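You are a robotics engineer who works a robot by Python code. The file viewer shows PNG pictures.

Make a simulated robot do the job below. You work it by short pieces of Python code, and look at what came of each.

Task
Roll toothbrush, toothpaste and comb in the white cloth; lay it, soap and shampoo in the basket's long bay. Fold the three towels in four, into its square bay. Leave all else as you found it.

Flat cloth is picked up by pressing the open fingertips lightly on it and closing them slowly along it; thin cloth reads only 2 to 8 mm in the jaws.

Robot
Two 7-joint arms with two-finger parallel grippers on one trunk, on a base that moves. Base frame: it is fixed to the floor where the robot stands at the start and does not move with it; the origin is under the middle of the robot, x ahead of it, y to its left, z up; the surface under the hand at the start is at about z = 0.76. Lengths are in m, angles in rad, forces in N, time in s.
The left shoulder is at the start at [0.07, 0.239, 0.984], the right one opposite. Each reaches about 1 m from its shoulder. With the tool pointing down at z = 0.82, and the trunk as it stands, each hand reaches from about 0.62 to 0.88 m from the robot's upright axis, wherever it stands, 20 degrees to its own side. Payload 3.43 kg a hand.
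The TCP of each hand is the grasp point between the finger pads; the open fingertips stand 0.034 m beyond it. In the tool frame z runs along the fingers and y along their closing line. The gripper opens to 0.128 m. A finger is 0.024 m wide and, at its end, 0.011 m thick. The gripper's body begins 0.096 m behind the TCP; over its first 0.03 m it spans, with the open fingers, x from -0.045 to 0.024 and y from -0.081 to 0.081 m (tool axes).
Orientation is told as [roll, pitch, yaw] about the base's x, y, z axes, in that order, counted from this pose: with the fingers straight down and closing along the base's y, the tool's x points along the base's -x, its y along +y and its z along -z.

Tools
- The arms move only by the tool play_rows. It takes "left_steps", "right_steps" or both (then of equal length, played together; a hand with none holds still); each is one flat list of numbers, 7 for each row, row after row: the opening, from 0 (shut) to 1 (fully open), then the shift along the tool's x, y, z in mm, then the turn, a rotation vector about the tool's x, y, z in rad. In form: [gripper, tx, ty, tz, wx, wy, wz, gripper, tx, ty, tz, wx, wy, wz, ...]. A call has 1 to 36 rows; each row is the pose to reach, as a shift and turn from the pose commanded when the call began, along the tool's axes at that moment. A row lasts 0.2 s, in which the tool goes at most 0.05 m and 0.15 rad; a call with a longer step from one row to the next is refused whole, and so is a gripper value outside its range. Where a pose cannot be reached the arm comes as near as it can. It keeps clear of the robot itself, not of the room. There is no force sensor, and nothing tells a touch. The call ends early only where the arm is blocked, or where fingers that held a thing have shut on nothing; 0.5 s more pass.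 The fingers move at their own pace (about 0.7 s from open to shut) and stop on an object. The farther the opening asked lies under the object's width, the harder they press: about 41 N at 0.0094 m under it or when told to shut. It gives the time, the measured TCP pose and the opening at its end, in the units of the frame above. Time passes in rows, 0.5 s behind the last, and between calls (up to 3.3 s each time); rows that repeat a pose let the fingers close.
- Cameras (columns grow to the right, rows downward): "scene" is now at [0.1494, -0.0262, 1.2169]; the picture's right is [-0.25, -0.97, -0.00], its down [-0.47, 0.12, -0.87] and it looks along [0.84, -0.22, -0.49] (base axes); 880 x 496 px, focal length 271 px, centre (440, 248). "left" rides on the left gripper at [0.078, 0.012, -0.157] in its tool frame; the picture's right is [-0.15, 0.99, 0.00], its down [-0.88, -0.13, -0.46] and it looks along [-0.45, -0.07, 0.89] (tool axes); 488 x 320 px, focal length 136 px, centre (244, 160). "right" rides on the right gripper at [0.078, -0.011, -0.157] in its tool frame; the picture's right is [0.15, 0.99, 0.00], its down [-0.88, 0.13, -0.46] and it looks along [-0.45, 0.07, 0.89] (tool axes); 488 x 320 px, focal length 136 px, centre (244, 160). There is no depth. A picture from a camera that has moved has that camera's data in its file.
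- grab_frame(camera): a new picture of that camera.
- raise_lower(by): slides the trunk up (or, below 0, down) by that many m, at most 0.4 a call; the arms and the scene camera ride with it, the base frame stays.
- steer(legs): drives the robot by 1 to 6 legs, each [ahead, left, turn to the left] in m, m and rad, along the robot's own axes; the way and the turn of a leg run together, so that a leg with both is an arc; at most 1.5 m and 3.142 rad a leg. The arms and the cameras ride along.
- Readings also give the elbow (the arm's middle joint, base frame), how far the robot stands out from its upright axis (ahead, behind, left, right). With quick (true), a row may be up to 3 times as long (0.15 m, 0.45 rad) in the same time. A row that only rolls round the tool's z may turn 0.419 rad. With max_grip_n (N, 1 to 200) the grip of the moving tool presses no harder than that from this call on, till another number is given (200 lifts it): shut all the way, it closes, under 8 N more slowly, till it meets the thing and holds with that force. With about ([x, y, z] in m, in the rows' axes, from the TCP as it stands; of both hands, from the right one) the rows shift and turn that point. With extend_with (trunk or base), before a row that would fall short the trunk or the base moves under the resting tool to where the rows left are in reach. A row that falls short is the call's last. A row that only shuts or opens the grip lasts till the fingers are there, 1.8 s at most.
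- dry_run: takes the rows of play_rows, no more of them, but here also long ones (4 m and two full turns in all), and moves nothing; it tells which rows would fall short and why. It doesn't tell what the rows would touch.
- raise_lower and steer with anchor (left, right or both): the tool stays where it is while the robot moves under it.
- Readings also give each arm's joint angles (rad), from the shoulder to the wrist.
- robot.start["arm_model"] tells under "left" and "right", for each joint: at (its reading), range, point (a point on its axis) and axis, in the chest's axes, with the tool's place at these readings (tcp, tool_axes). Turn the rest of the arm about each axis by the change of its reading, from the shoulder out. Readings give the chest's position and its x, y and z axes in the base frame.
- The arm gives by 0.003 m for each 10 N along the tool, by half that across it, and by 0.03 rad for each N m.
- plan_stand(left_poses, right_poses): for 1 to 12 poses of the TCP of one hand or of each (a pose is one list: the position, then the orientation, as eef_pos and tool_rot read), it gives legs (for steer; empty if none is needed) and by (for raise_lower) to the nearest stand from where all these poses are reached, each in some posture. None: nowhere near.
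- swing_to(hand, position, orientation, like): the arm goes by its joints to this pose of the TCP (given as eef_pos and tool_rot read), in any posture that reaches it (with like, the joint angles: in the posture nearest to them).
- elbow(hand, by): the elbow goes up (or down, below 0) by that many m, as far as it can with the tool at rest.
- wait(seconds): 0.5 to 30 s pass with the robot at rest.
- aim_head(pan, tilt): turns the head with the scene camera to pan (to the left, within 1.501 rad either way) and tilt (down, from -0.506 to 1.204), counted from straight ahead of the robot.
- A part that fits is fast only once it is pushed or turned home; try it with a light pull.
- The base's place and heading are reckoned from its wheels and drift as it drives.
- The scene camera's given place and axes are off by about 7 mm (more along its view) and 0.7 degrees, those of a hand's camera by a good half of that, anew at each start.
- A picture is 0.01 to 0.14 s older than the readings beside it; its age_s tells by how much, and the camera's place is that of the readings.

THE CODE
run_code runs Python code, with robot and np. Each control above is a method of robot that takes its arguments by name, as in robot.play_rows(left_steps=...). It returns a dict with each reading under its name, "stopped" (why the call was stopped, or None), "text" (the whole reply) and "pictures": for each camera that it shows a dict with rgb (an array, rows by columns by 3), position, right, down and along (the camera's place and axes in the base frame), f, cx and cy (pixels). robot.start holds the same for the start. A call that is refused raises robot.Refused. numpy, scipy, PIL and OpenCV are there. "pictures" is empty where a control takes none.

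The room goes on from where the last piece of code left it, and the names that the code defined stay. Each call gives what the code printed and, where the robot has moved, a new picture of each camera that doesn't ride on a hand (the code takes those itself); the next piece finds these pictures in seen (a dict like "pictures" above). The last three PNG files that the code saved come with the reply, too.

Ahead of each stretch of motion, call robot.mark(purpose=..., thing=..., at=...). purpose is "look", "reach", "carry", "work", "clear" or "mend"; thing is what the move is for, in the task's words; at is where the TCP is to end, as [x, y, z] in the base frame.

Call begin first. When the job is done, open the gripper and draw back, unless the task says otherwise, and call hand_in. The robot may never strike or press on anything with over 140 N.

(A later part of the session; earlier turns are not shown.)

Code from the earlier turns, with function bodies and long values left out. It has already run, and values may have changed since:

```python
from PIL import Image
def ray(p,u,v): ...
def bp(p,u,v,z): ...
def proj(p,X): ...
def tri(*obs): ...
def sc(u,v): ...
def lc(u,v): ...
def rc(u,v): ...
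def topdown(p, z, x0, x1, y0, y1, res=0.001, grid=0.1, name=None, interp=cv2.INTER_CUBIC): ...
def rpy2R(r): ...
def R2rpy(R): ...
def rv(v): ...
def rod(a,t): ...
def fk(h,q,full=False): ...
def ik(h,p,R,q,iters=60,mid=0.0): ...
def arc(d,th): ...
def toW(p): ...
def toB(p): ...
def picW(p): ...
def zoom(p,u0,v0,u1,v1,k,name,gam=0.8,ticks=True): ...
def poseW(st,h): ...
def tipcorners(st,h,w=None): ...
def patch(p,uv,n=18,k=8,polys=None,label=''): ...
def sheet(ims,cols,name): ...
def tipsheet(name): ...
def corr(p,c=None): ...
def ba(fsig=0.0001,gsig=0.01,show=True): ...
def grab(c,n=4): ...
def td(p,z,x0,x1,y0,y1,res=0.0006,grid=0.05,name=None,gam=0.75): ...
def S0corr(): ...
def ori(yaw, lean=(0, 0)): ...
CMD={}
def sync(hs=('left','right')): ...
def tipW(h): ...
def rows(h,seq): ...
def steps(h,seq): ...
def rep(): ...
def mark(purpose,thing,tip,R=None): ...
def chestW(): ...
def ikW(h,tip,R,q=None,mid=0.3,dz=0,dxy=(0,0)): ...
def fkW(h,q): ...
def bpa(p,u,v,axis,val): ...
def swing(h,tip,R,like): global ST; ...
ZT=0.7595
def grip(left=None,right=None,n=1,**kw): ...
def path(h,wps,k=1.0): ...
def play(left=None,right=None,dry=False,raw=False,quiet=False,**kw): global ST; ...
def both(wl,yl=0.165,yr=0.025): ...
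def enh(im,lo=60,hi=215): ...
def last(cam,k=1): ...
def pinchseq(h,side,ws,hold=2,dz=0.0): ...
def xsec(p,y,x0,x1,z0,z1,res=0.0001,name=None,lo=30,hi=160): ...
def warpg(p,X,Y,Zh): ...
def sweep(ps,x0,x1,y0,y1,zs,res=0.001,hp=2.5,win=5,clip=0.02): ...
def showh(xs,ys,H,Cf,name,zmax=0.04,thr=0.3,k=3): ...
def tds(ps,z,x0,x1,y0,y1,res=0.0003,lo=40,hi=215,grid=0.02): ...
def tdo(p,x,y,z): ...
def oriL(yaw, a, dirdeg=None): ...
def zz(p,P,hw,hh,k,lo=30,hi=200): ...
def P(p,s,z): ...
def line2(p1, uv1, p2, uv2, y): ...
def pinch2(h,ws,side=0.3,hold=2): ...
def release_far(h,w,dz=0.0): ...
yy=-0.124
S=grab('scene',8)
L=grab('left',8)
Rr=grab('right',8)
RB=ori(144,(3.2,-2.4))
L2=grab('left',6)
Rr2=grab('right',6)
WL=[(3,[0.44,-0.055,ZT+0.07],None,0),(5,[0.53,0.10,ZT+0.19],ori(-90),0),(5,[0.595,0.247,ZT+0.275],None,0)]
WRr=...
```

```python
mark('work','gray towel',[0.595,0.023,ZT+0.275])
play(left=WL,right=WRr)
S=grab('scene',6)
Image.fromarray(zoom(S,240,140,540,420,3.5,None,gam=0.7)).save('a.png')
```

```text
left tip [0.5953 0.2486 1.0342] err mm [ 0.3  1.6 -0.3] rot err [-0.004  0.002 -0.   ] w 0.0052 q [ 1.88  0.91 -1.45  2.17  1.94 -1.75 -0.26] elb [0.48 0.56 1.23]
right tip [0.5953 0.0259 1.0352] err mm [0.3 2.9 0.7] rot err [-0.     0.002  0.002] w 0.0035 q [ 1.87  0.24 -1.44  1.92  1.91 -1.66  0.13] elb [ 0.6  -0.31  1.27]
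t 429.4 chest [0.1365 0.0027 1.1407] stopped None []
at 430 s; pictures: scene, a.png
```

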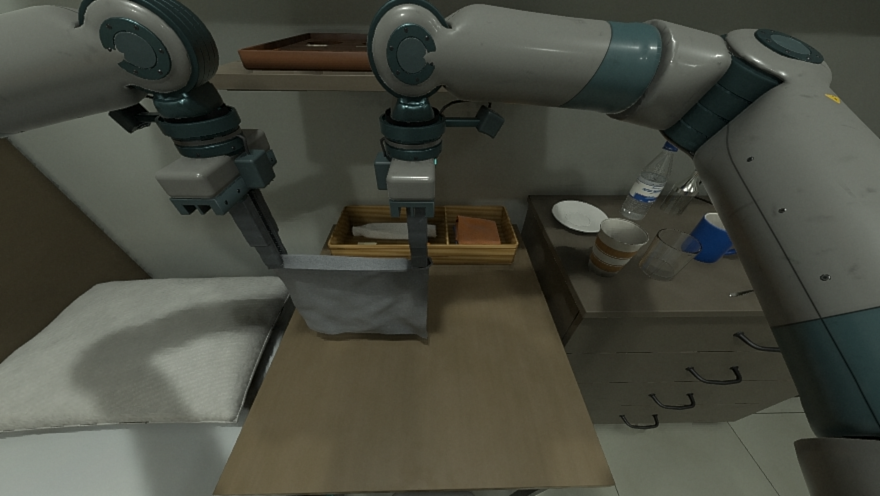

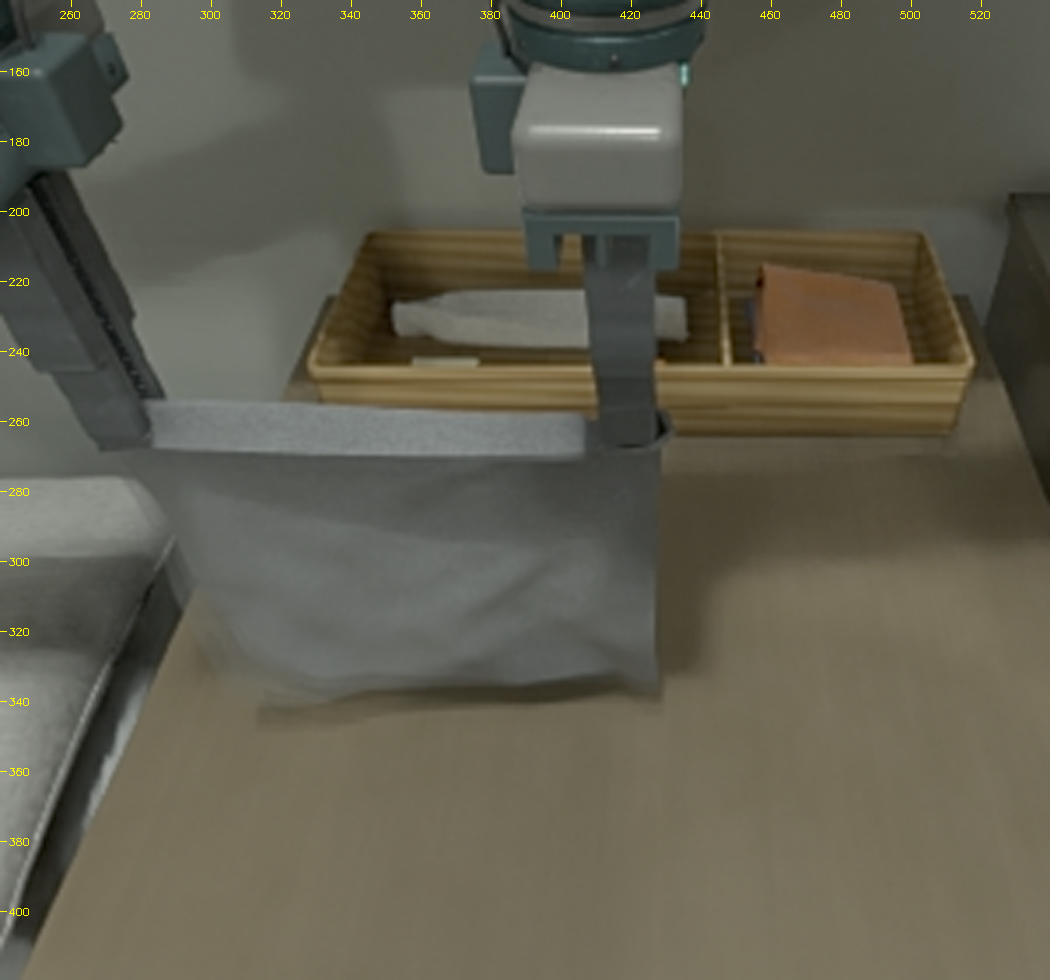

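```python
mark('work','gray towel',[0.697,0.026,ZT+0.112])
wl=[(1,0.596,0.25,0,0),(2,0.615,0.212,0,0),(3,0.656,0.16,0,0),(3,0.697,0.112,0,0)]
play(**both(wl,0.247,0.026))
S=grab('scene',6); L=grab('left',6); Rr=grab('right',6)
sheet([enh(td(p,ZT+0.004,0.56,0.74,-0.03,0.31,res=0.0004,grid=0.02),10,200) for p in (S,L,Rr)],1,'a.png')
```

```text
left tip [0.6973 0.2469 0.8715] err mm [ 0.3 -0.1  0. ] rot err [ 0.     0.002 -0.   ] w 0.0052 q [ 1.61  0.83 -1.61  1.95  1.59 -1.55 -0.45] elb [0.52 0.53 1.15]
right tip [0.6977 0.0265 0.8714] err mm [ 0.7  0.5 -0.1] rot err [-0.002  0.002  0.003] w 0.0035 q [ 1.63  0.23 -1.63  1.7   1.62 -1.52 -0.11] elb [ 0.63 -0.3   1.16]
t 433.1 chest [0.137  0.0027 1.1376] stopped None []
at 433 s; pictures: scene, a.png
```

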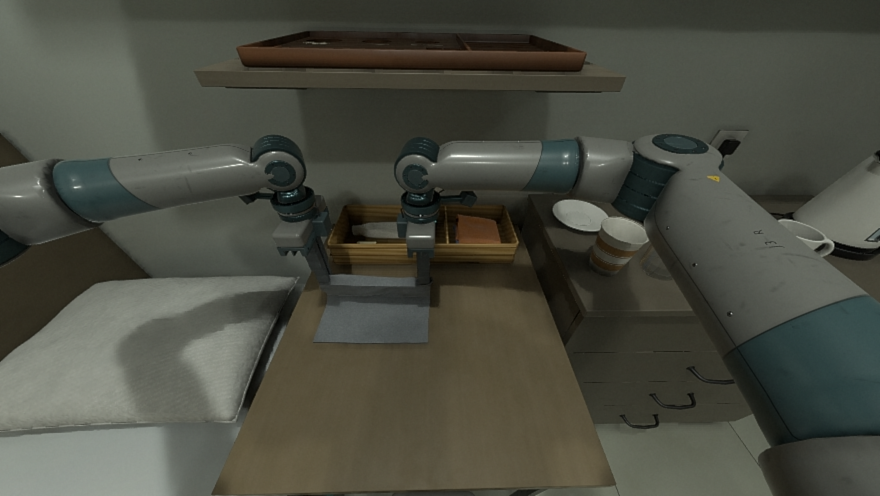

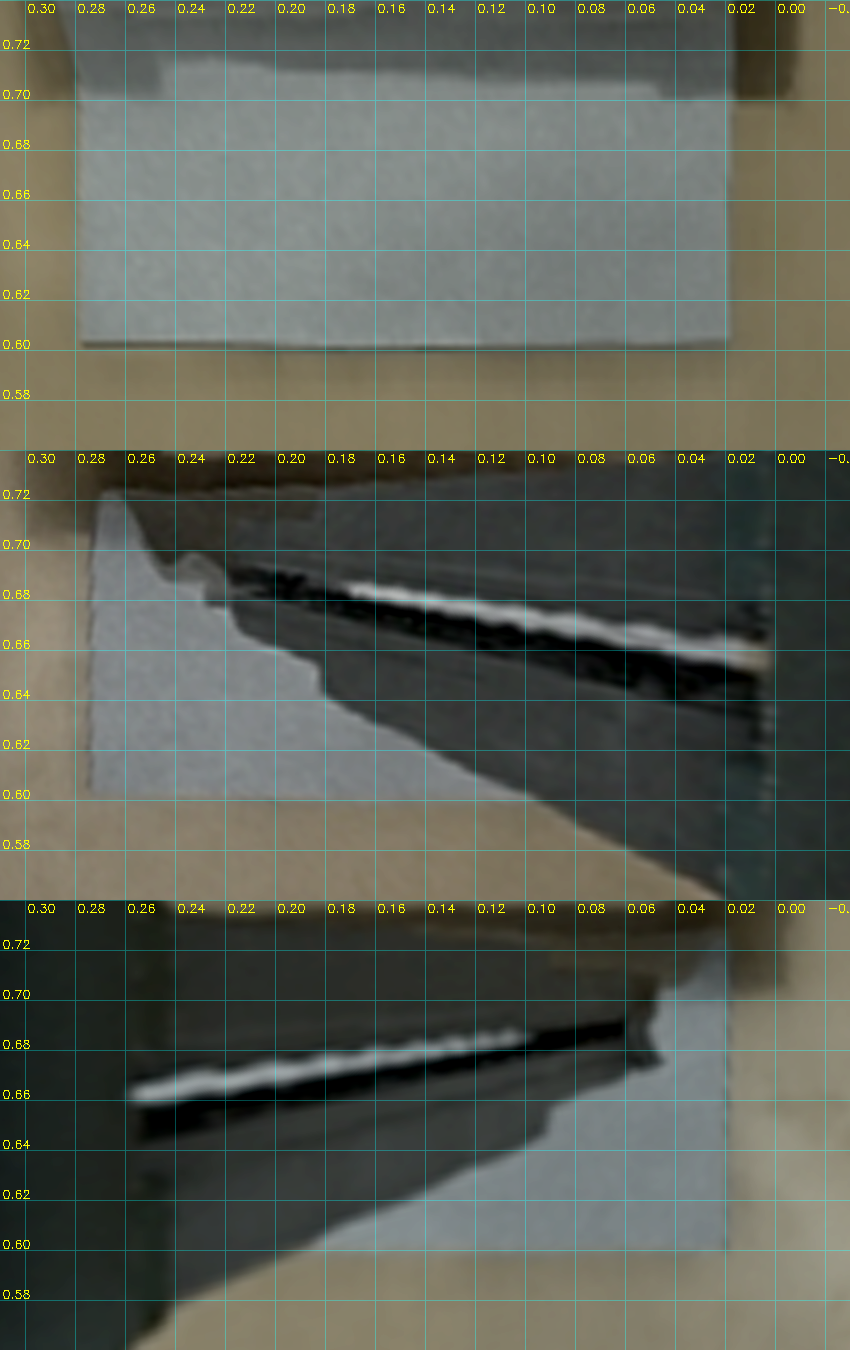

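```python
mark('work','gray towel',[0.636,0.037,ZT+0.022],ori(90,(35,0)))
wl=[(2,0.680,0.092,10,0),(2,0.656,0.062,22,0),(3,0.636,0.022,35,0)]
play(**both(wl,0.2575,0.0365))
mark('clear','gray towel',[0.666,0.1475,ZT+0.075])
pl=release_far('left',0.04); pr=release_far('right',0.04)
play(left=[(3,pl,None,0.04),(2,pl+[0.002,0.003,0.035],None,0.04),(6,[0.60,0.36,ZT+0.11],ori(-90,(5,0)),0.04)],
     right=[(3,pr,None,0.04),(2,pr+[0.002,-0.003,0.035],None,0.04),(12,[0.666,0.1475,ZT+0.07],ori(179.5),0.06)])
S=grab('scene',6); Rr=grab('right',6)
tds([S,Rr],0.008,0.56,0.77,-0.03,0.33,res=0.0003,lo=10,hi=200)
```

```text
left tip [0.6357 0.2569 0.7814] err mm [-0.3 -0.6 -0.1] rot err [-0.005 -0.005  0.002] w 0.0049 q [ 1.41  0.69 -1.68  1.54  1.91 -1.75 -0.7 ] elb [0.55 0.49 1.08]
right tip [0.6359 0.0371 0.782 ] err mm [-0.1  0.6  0.5] rot err [-0.002  0.    -0.004] w 0.0032 q [ 1.38  0.12 -1.62  1.26  1.96 -1.69 -0.41] elb [ 0.62 -0.26  1.06]
t 435.1 chest [0.1372 0.0029 1.1393] stopped None []
left tip [0.6005 0.3602 0.8694] err mm [ 0.5  0.2 -0.1] rot err [-0.005  0.005  0.002] w 0.04 q [ 1.6   1.16 -1.6   2.13  1.66 -1.61 -0.59] elb [0.41 0.62 1.14]
right tip [0.6664 0.1483 0.8294] err mm [ 0.4  0.8 -0.1] rot err [ 0.002 -0.002  0.003] w 0.0592 q [ 1.52 -0.04 -1.6   1.53  1.51 -1.54 -1.57] elb [ 0.63 -0.19  1.11]
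t 439.9 chest [0.1364 0.004  1.1382] stopped None []
at 440 s; pictures: scene, a.png, b.png
```

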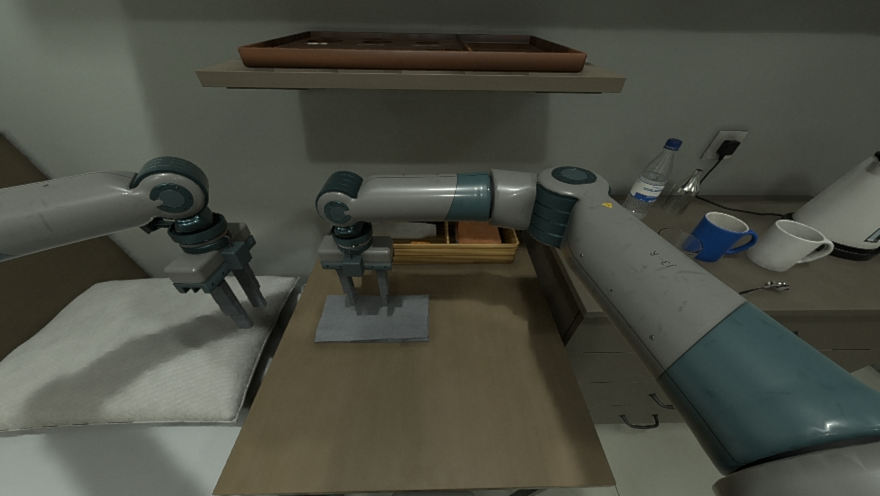

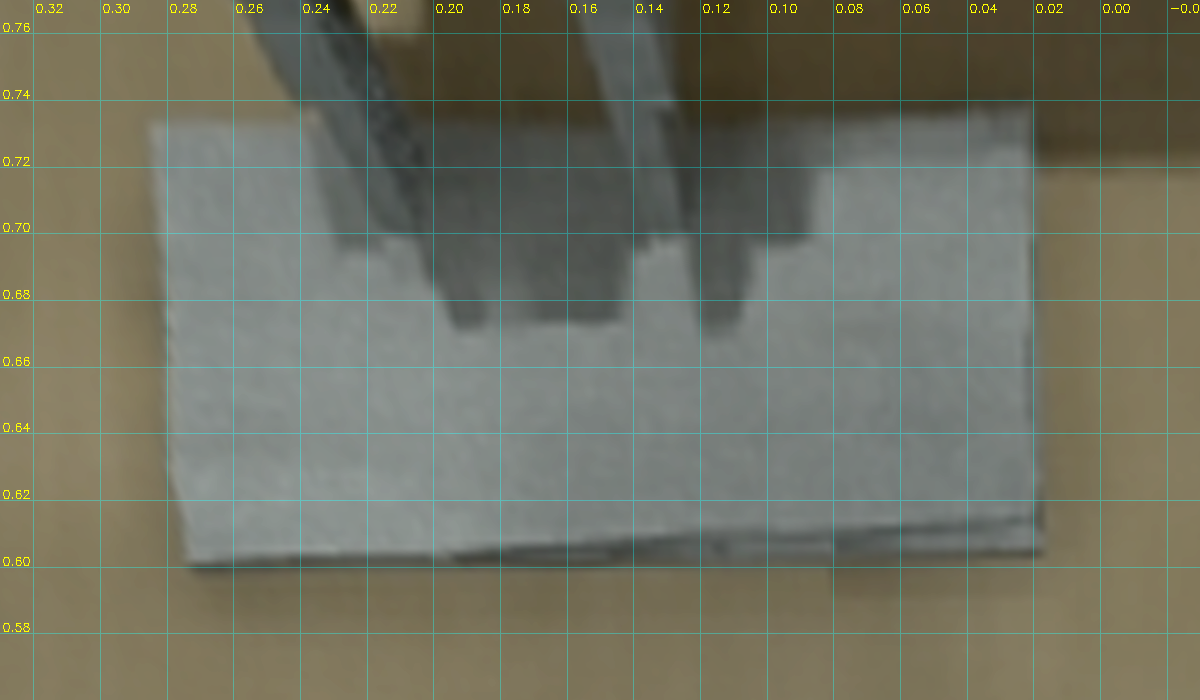

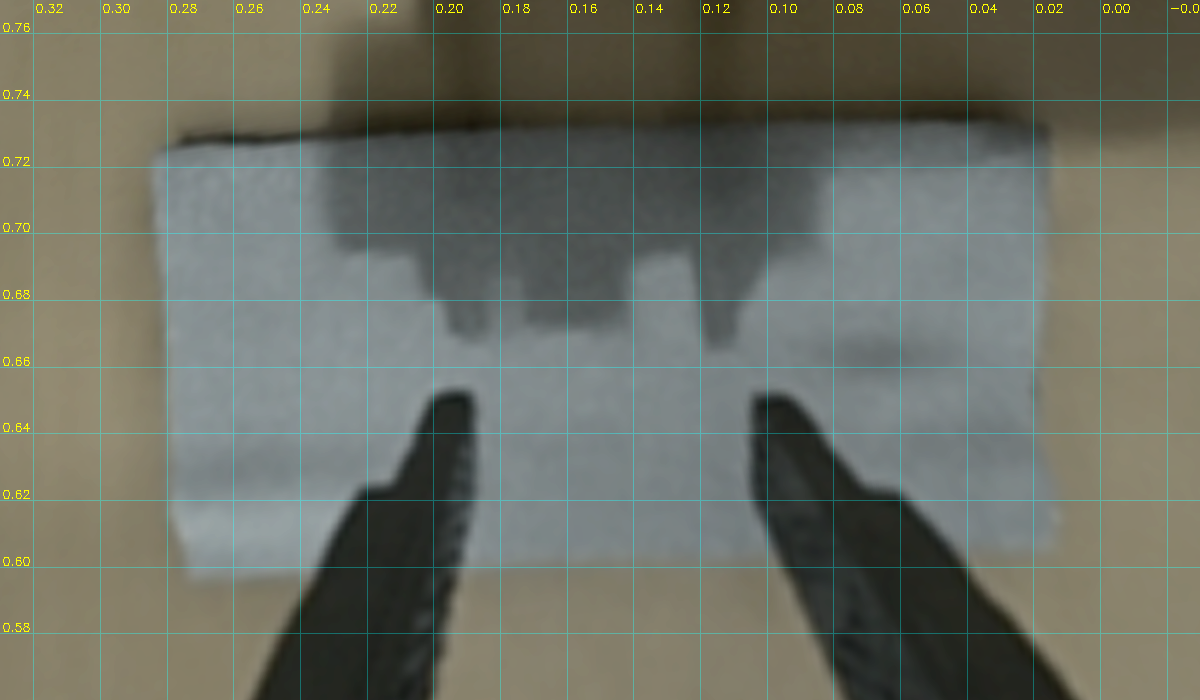

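```python
import inspect
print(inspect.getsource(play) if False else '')
rep()
print(CMD)
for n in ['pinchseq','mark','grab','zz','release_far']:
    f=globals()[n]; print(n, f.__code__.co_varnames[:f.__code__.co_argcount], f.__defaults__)
p=grab('scene',1); Image.fromarray(p['rgb']).save('a.png')
p2=grab('right',1); Image.fromarray(p2['rgb']).resize((976,640)).save('b.png')
```

```text
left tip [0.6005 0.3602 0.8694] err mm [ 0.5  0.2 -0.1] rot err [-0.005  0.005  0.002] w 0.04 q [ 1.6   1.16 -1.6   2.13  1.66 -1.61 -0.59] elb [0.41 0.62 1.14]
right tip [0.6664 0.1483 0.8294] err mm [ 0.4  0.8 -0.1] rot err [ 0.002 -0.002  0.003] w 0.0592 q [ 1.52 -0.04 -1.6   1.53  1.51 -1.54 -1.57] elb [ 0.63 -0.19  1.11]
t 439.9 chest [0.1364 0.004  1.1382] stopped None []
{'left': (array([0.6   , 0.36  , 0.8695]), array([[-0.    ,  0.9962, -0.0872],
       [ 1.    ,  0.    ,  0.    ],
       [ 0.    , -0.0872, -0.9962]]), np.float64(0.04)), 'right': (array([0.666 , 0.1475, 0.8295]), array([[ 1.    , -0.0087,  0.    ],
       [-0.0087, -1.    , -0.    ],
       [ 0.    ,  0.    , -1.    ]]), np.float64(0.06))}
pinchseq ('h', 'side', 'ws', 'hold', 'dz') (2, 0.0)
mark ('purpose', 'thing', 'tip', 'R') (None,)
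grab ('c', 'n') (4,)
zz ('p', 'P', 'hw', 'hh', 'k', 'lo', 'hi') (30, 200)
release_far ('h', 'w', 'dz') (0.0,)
at 440 s; pictures: a.png, b.png
```

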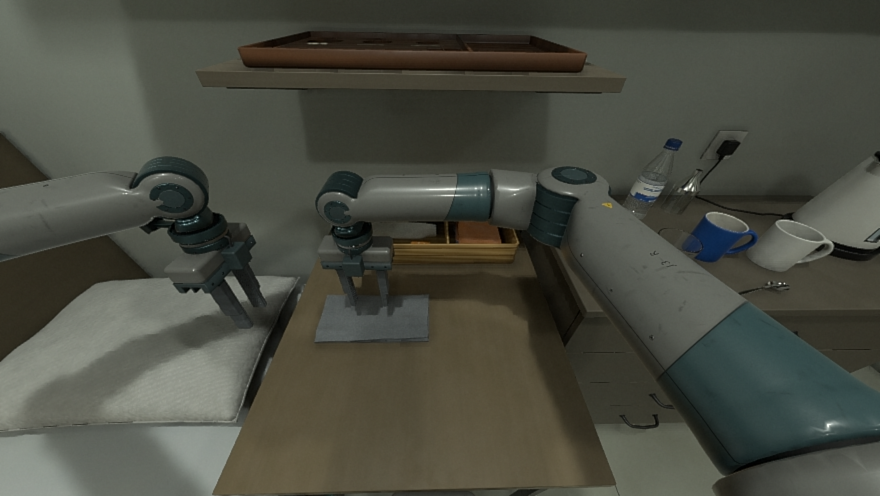

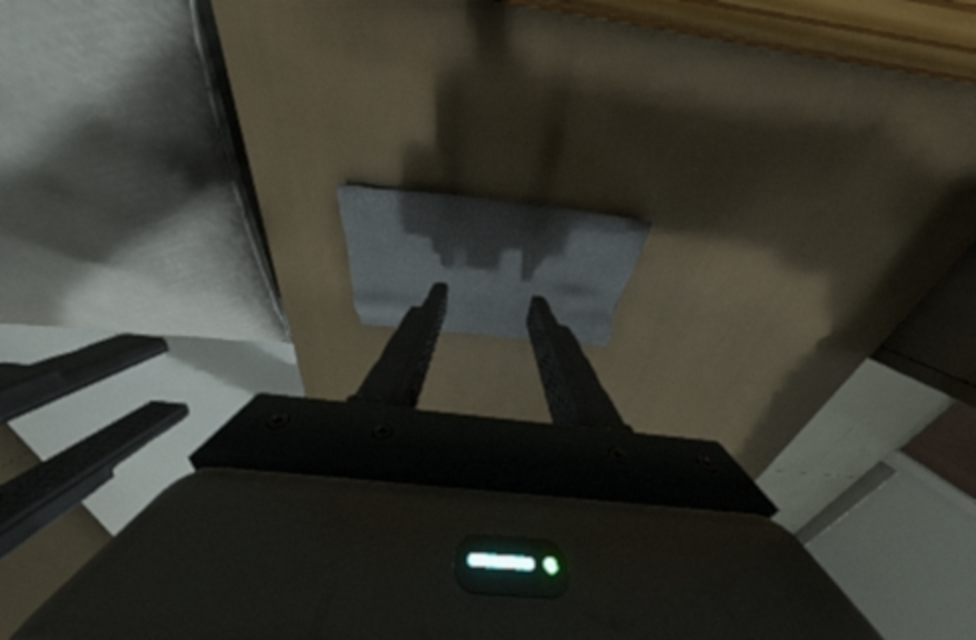

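```python
mark('reach','gray towel',[0.668,0.148,ZT+0.005])
play(right=[(2,[0.668,0.148,ZT+0.028],None,0.06),(2,[0.668,0.148,ZT+0.005],None,0.06)])
play(right=pinchseq('right',0,[0.047,0.034,0.021,0.0],hold=1),raw=True)
p=grab('scene',1); Image.fromarray(zz(p,[0.668,0.148,ZT+0.01],110,70,5)).save('a.png')
p2=grab('right',1); Image.fromarray(p2['rgb']).resize((976,640)).save('b.png')
```

```text
left tip [0.5998 0.3598 0.8697] err mm [-0.2 -0.2  0.2] rot err [-0.005  0.004  0.002] w 0.04 q [ 1.6   1.16 -1.6   2.13  1.65 -1.61 -0.59] elb [0.41 0.62 1.14]
right tip [0.6679 0.1487 0.7672] err mm [-0.1  0.7  2.7] rot err [ 0.002 -0.002  0.003] w 0.0592 q [ 1.43 -0.04 -1.66  1.49  1.43 -1.48 -1.59] elb [ 0.62 -0.19  1.07]
t 441.1 chest [0.1358 0.0037 1.1384] stopped None []
left tip [0.6    0.3601 0.8694] err mm [ 0.   0.1 -0.1] rot err [-0.005  0.004  0.002] w 0.04 q [ 1.6   1.16 -1.6   2.13  1.65 -1.61 -0.59] elb [0.41 0.62 1.14]
right tip [0.6681 0.149  0.7671] err mm [0.1 1.  2.6] rot err [-0.002 -0.002  0.003] w 0.0084 q [ 1.43 -0.04 -1.66  1.49  1.43 -1.48 -1.59] elb [ 0.62 -0.19  1.07]
t 443.4 chest [0.1358 0.0038 1.1382] stopped None []
at 443 s; pictures: scene, a.png, b.png
```

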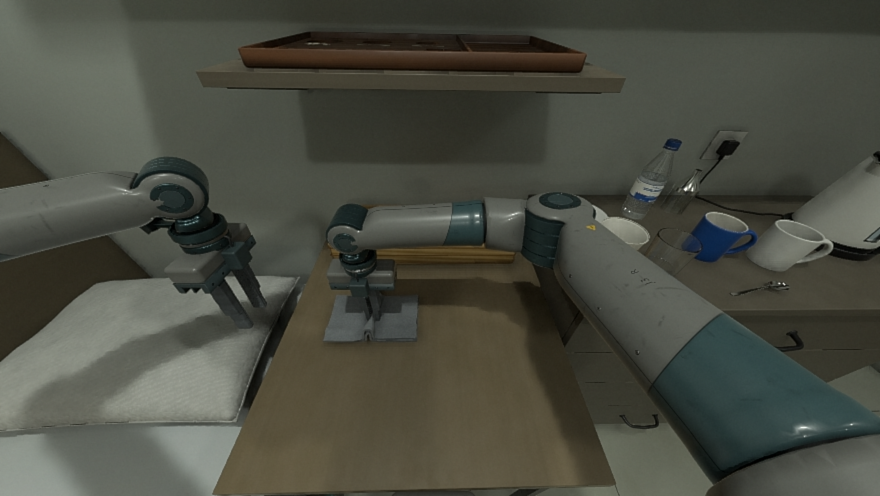

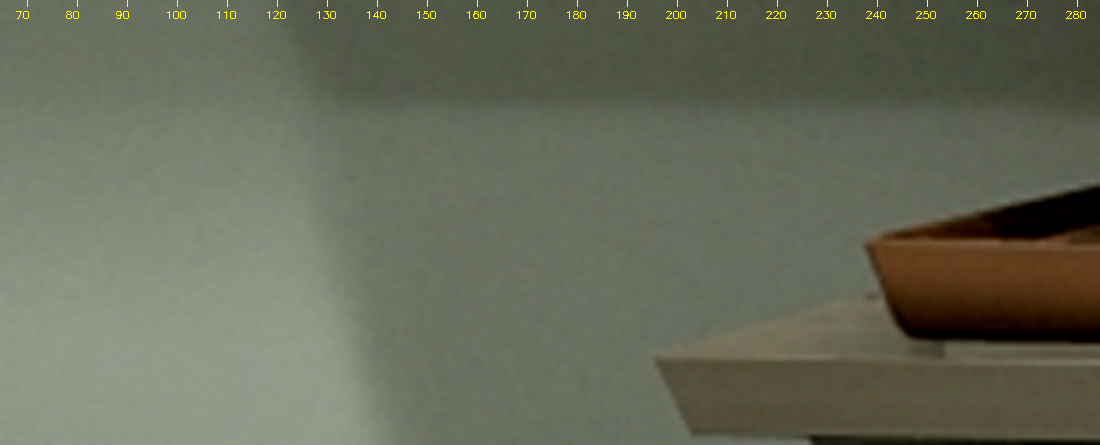

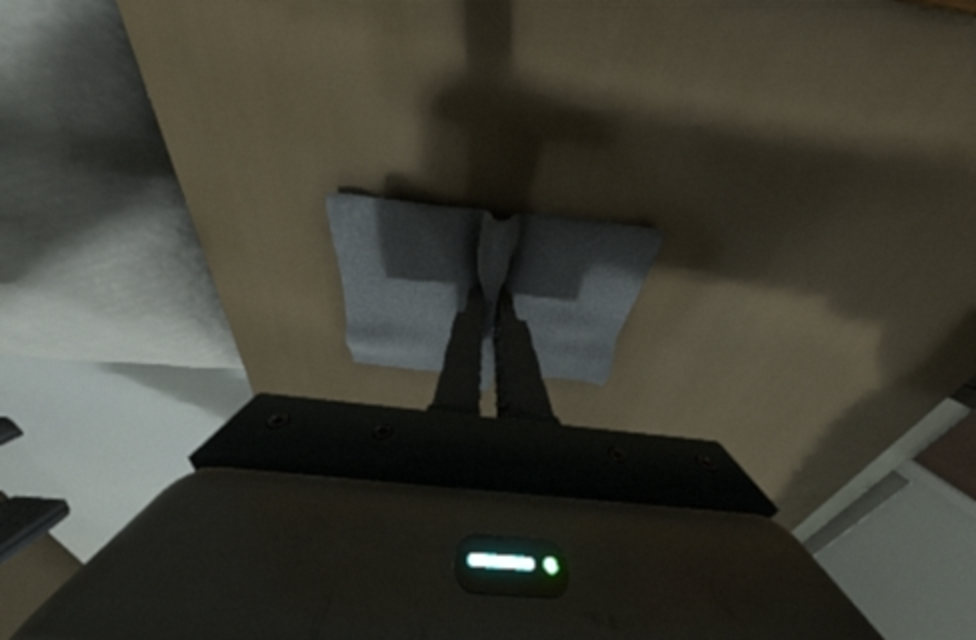

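```python
mark('carry','gray towel',[0.80,-0.115,ZT+0.20],ori(90,(-40,0)))
play(right=[(2,[0.668,0.148,ZT+0.045],None,0.0),(3,[0.67,0.13,ZT+0.13],None,0.0),(12,[0.80,-0.115,ZT+0.20],ori(90,(-40,0)),0.0)])
p=grab('scene',2); Image.fromarray(zz(p,[0.80,-0.115,0.15],110,80,5)).save('a.png')
p2=grab('right',2); Image.fromarray(p2['rgb']).resize((976,640)).save('b.png')
p3=grab('left',2); Image.fromarray(p3['rgb']).resize((976,640)).save('c.png')
```

```text
left tip [0.6003 0.36   0.8693] err mm [ 0.3 -0.  -0.2] rot err [-0.005  0.005  0.002] w 0.04 q [ 1.6   1.16 -1.6   2.13  1.66 -1.61 -0.59] elb [0.4  0.62 1.14]
right tip [ 0.7998 -0.1145  0.9596] err mm [-0.2  0.5  0.1] rot err [ 0.    -0.004  0.   ] w 0.0084 q [ 1.55  0.59 -1.46  2.12  0.91 -1.62 -0.09] elb [ 0.58 -0.45  1.13]
t 448.0 chest [0.1363 0.0026 1.1373] stopped None []
at 448 s; pictures: scene, a.png, b.png, c.png
```

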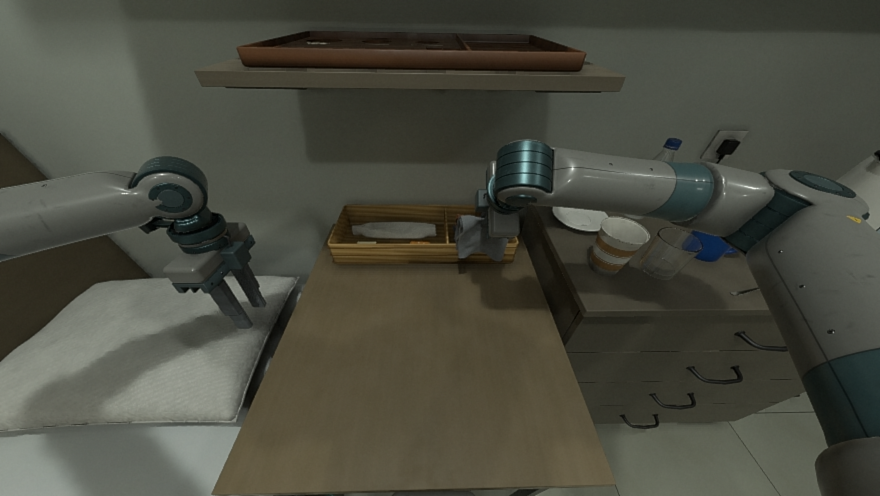

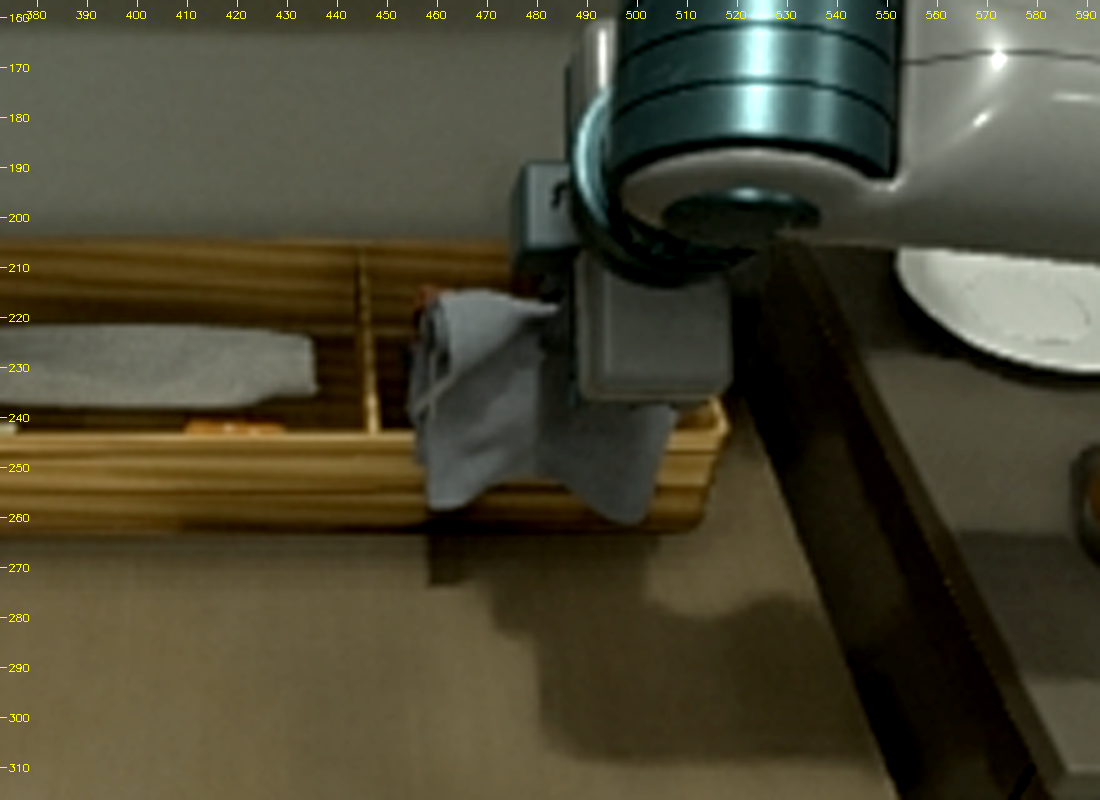

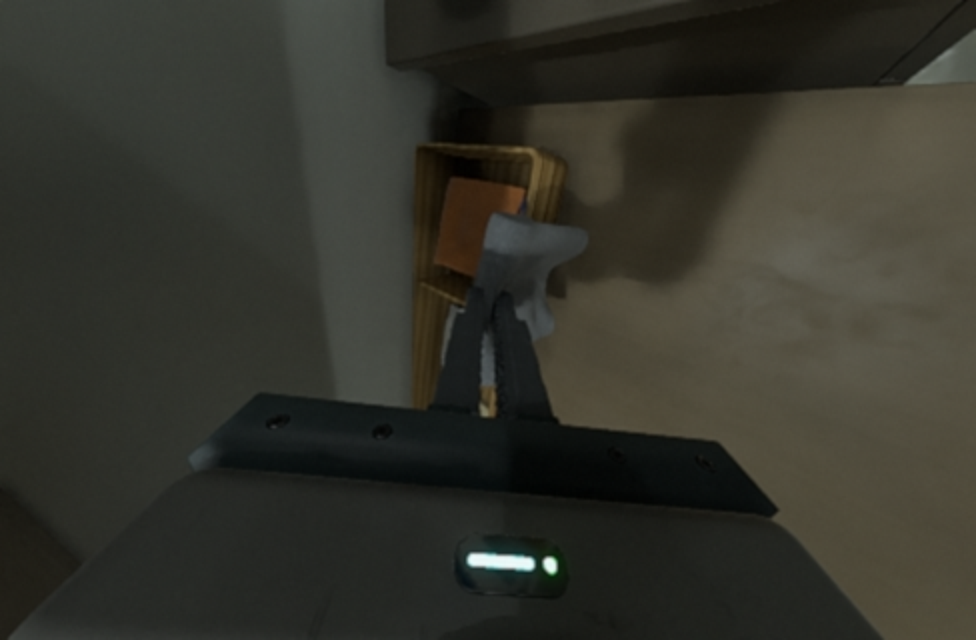

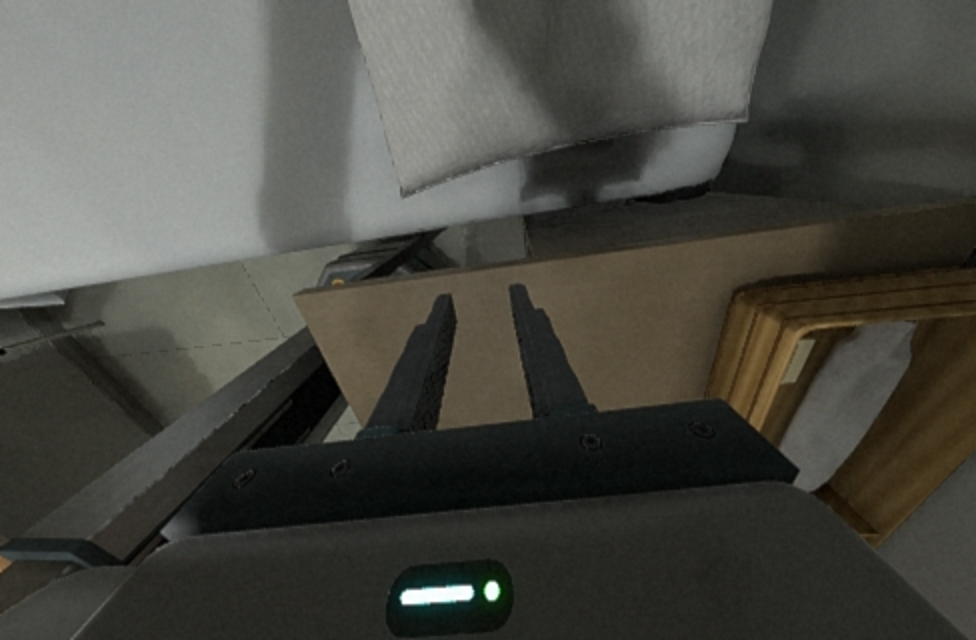

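```python
p=grab('scene',6); Image.fromarray(zz(p,[0.80,-0.115,0.15],45,40,12,20,150)).save('a.png')
p2=grab('right',6); Image.fromarray(zz(p2,[0.80,-0.125,0.17],60,50,9,10,120)).save('b.png')
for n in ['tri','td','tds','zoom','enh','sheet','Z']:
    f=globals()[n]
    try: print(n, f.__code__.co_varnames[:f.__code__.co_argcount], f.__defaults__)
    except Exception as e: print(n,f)
print(p.keys())
```

```text
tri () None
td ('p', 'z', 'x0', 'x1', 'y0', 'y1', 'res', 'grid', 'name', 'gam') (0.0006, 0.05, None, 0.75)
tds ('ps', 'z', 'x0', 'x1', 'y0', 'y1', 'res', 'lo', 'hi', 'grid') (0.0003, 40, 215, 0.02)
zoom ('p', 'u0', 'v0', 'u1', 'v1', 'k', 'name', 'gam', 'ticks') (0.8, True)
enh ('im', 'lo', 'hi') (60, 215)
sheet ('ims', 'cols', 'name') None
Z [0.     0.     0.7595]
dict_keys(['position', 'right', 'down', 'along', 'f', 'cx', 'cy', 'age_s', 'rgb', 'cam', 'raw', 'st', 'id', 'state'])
at 448 s; pictures: a.png, b.png
```

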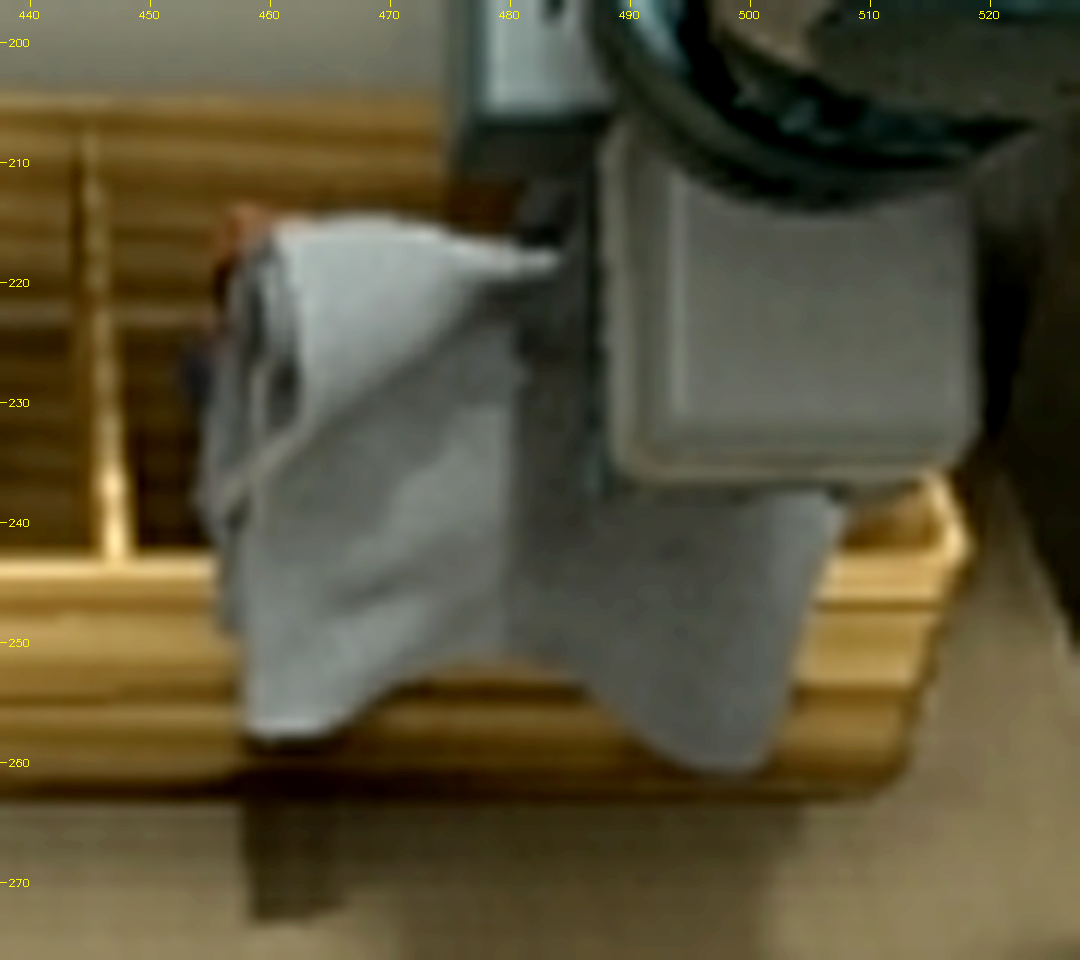

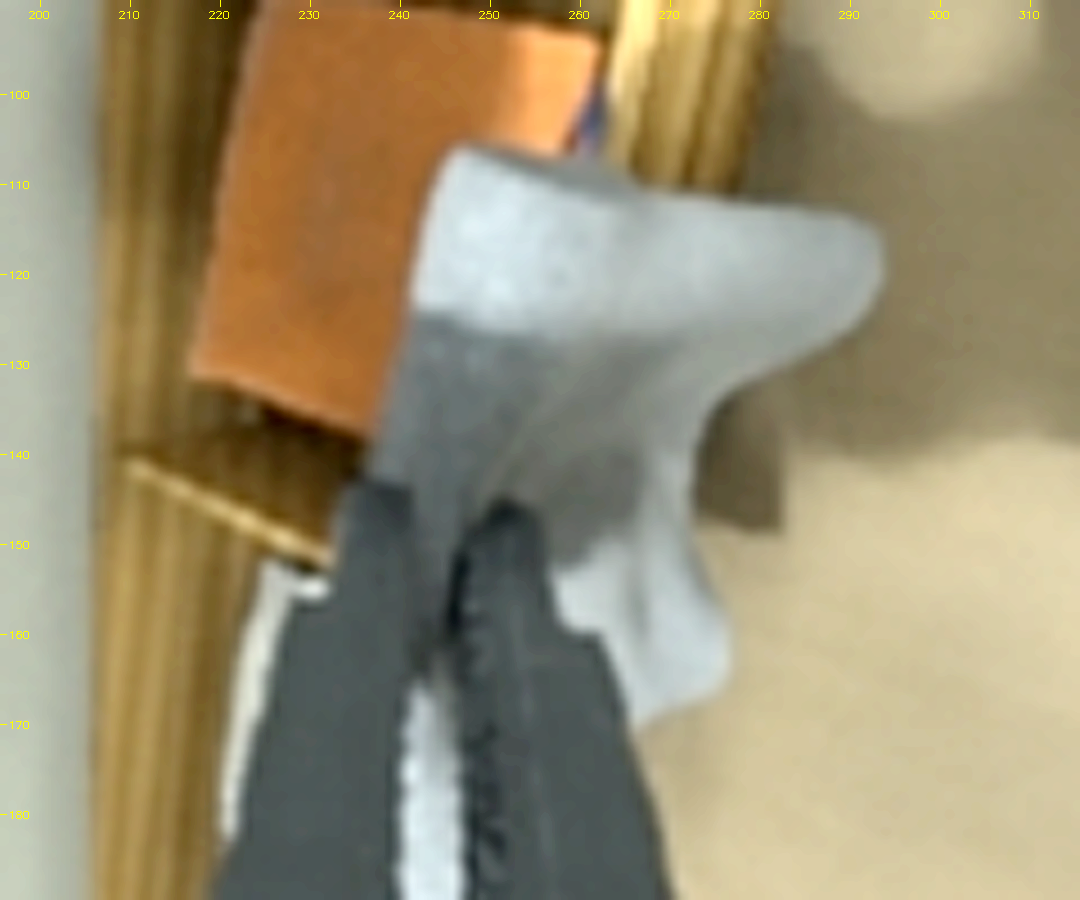

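```python
def ray_(p,u,v):
    d=np.array(p['along'])+np.array(p['right'])*(u-p['cx'])/p['f']+np.array(p['down'])*(v-p['cy'])/p['f']
    return np.array(p['position']),d/np.linalg.norm(d)
def tri2(*obs):
    A=np.zeros((3,3));b=np.zeros(3);rs=[]
    for p,u,v in obs:
        o,d=ray_(p,u,v);M=np.eye(3)-np.outer(d,d);A+=M;b+=M@o;rs.append((o,M))
    X=np.linalg.solve(A,b)
    return np.round(X-[0,0,ZT],4),np.round([np.linalg.norm(M@(X-o)) for o,M in rs],4)
def onz(p,u,v,z):
    o,d=ray_(p,u,v);t=(ZT+z-o[2])/d[2];return np.round(o+t*d-[0,0,ZT],4)
print(p['position'],p2['position'])
print('right lower',tri2((p,499,261),(p2,293,118)))
print('left lower',tri2((p,461,257),(p2,276,165)))
print('mid lower',tri2((p,478,251),(p2,273,140)))
for z in (0.04,0.055,0.07):
    print(z,[onz(p2,u,v,z) for u,v in [(217,131),(262,94),(225,89)]])
print('orange BL',tri2((p,458,213),(p2,217,131)))
```

```text
[ 0.2914 -0.0002  1.3364] [ 0.6877 -0.1926  1.1111]
right lower (array([ 0.7817, -0.1609,  0.088 ]), array([0.0001, 0.0001]))
left lower (array([ 0.7833, -0.0626,  0.0997]), array([0.0003, 0.0003]))
mid lower (array([ 0.8071, -0.1097,  0.097 ]), array([0.0016, 0.0016]))
0.04 [array([ 1.047, -0.055,  0.04 ]), array([ 0.8906, -0.1921,  0.04  ]), array([ 1.0222, -0.1892,  0.04  ])]
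0.055 [array([ 1.0297, -0.0616,  0.055 ]), array([ 0.8809, -0.1921,  0.055 ]), array([ 1.0061, -0.1893,  0.055 ])]
0.07 [array([ 1.0124, -0.0682,  0.07  ]), array([ 0.8711, -0.1921,  0.07  ]), array([ 0.99  , -0.1895,  0.07  ])]
orange BL (array([ 1.0103, -0.069 ,  0.0739]), array([0.0016, 0.0016]))
at 448 s; pictures: none, as the robot has not moved
```

```python
mark('carry','gray towel',[1.022,-0.125,ZT+0.176],ori(90,(-34,0)))
play(right=[(4,[0.92,-0.122,ZT+0.206],ori(90,(-45,0)),0.0),(3,[1.0,-0.125,ZT+0.197],ori(90,(-42,0)),0.0),(2,[1.022,-0.125,ZT+0.176],ori(90,(-34,0)),0.0)])
p=grab('scene',4); Image.fromarray(zz(p,[0.98,-0.125,0.10],55,45,10,20,150)).save('a.png')
p2=grab('right',4); Image.fromarray(zz(p2,[0.98,-0.125,0.10],80,60,7,10,120)).save('b.png')
```

```text
left tip [0.6003 0.3601 0.8693] err mm [ 0.3  0.1 -0.2] rot err [-0.005  0.005  0.002] w 0.04 q [ 1.6   1.16 -1.6   2.13  1.66 -1.61 -0.59] elb [0.4  0.62 1.14]
right tip [ 1.0227 -0.1248  0.9356] err mm [0.7 0.2 0.1] rot err [-0.002 -0.004  0.   ] w 0.0081 q [ 1.56  0.34 -1.47  1.18  1.06 -1.26 -0.69] elb [ 0.62 -0.35  1.14]
t 450.9 chest [0.137  0.0029 1.1377] stopped None []
at 451 s; pictures: scene, a.png, b.png
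```

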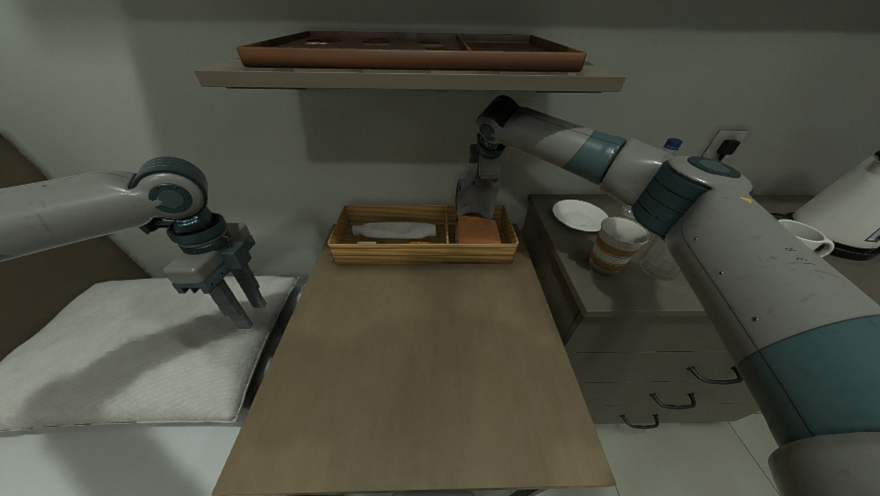

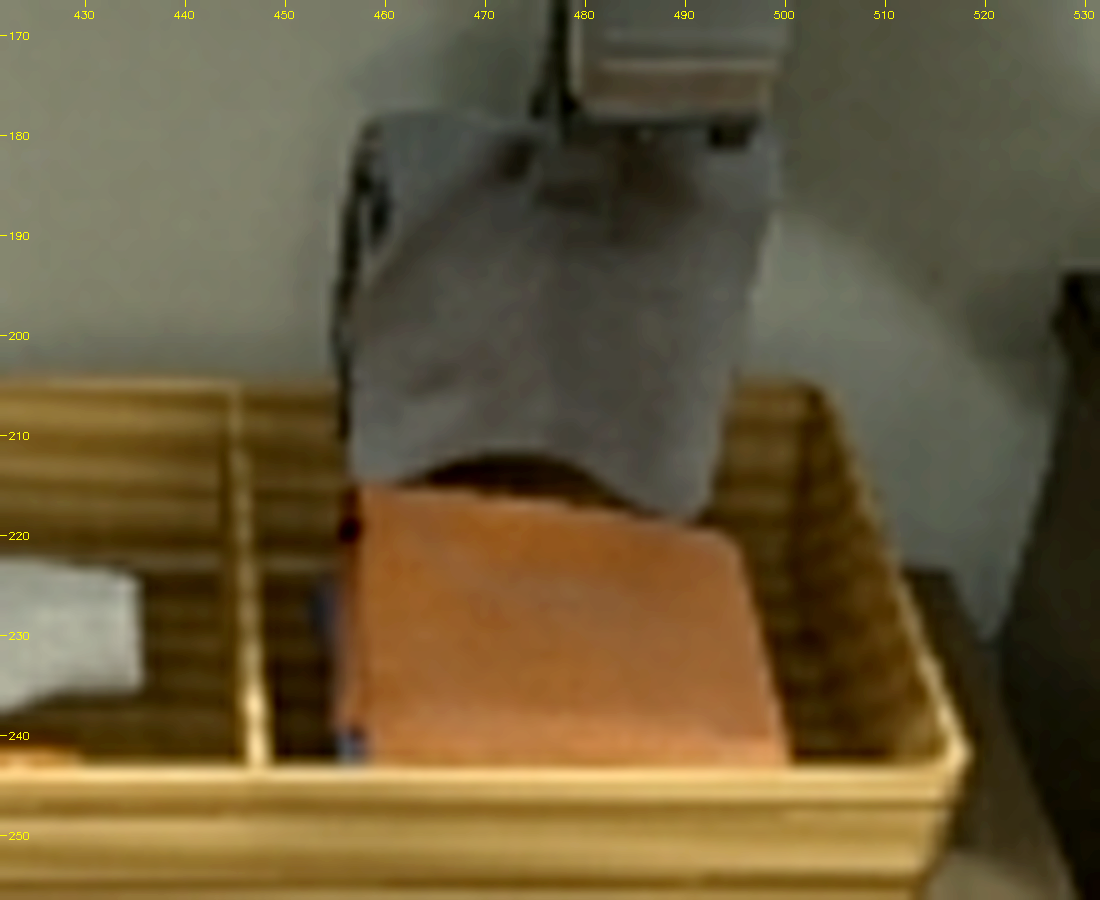

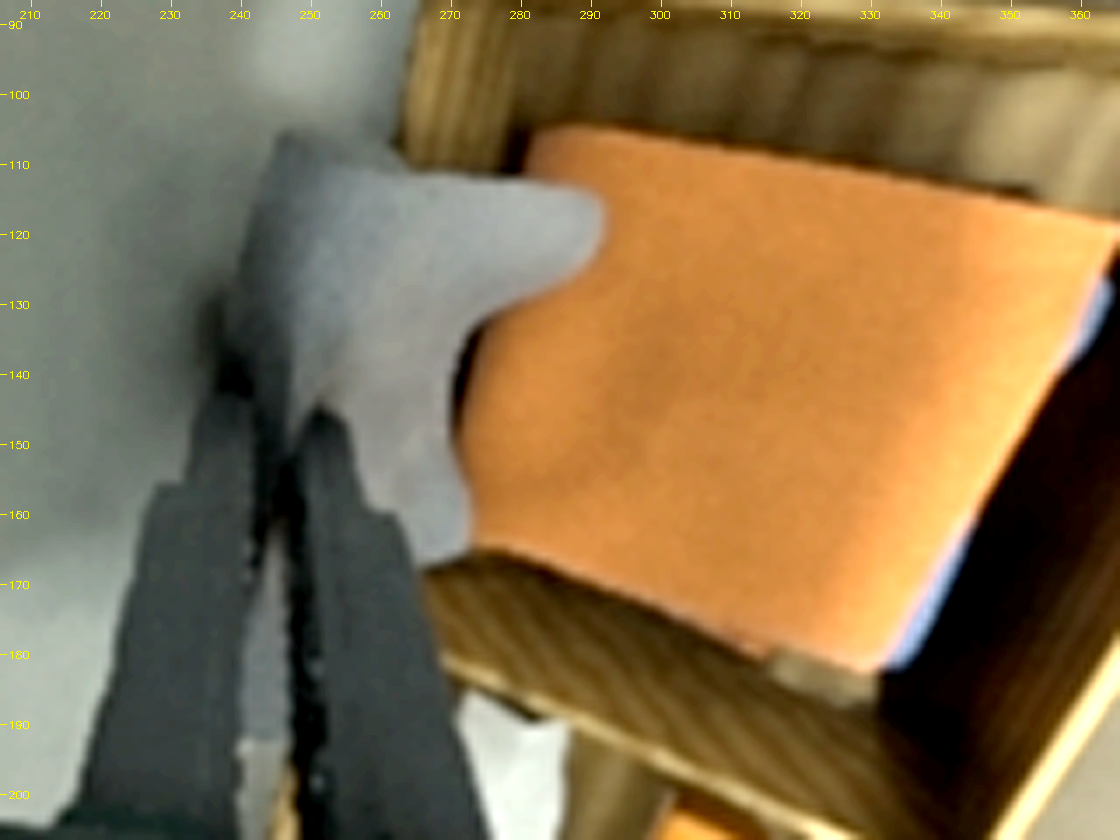

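```python
print('right lower',tri2((p,490,218),(p2,292,118)))
print('left lower',tri2((p,459,214.5),(p2,272,164)))
print('mid lower',tri2((p,473,212),(p2,270,142)))
print('orange BR',tri2((p,494.5,220.5),(p2,284,105)))
print('orange BL',tri2((p,458,215),(p2,273,165)))
for z in (0.035,0.045,0.055):
    print(z,[onz(p2,u,v,z) for u,v in [(332,182),(366,118)]])
```

```text
right lower (array([ 0.9942, -0.1705,  0.0692]), array([0.0007, 0.0007]))
left lower (array([ 1.0053, -0.0704,  0.0746]), array([0.001, 0.001]))
mid lower (array([ 1.0222, -0.1166,  0.0734]), array([0.0014, 0.0014]))
orange BR (array([ 1.0241, -0.1912,  0.0388]), array([0.0023, 0.0023]))
orange BL (array([ 1.0033, -0.0677,  0.0734]), array([0.0003, 0.0003]))
0.035 [array([ 0.8859, -0.0634,  0.035 ]), array([ 0.8863, -0.1925,  0.035 ])]
0.045 [array([ 0.8872, -0.068 ,  0.045 ]), array([ 0.8876, -0.1929,  0.045 ])]
0.055 [array([ 0.8885, -0.0726,  0.055 ]), array([ 0.889 , -0.1932,  0.055 ])]
at 451 s; pictures: none, as the robot has not moved
```

```python
mark('carry','gray towel',[0.905,-0.125,ZT+0.072],ori(90,(-15,0)))
Y=-0.125
path=[(1.036,0.168,-30),(1.034,0.156,-26),(1.012,0.151,-24),(0.988,0.142,-23),(0.968,0.130,-22),(0.952,0.117,-21)]
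for x,z,l in path: print(round(ZT+z+0.272*np.cos(np.radians(l))+0.05,3),end=' ')
play(right=[(1,[x,Y,ZT+z],ori(90,(l,0)),0.0) for x,z,l in path])
p=grab('scene',4); Image.fromarray(zz(p,[0.96,-0.125,0.08],55,45,10,20,150)).save('a.png')
p2=grab('right',4); Image.fromarray(zz(p2,[0.96,-0.125,0.07],80,60,7,10,120)).save('b.png')
```

```text
1.213 1.21 1.209 1.202 1.192 1.18 Traceback (most recent call last):
  File "code158", line 5, in <module>
    play(right=[(1,[x,Y,ZT+z],ori(90,(l,0)),0.0) for x,z,l in path])
    ~~~~^^^^^^^^^^^^^^^^^^^^^^^^^^^^^^^^^^^^^^^^^^^^^^^^^^^^^^^^^^^^
  File "code19", line 18, in play
    seqs={h:(list(w) if raw else path(h,w,k)) for h,w in(('left',left),('right',right)) if w is not None}
                                 ~~~~^^^^^^^
TypeError: 'list' object is not callable
at 451 s; pictures: none, as the robot has not moved
```

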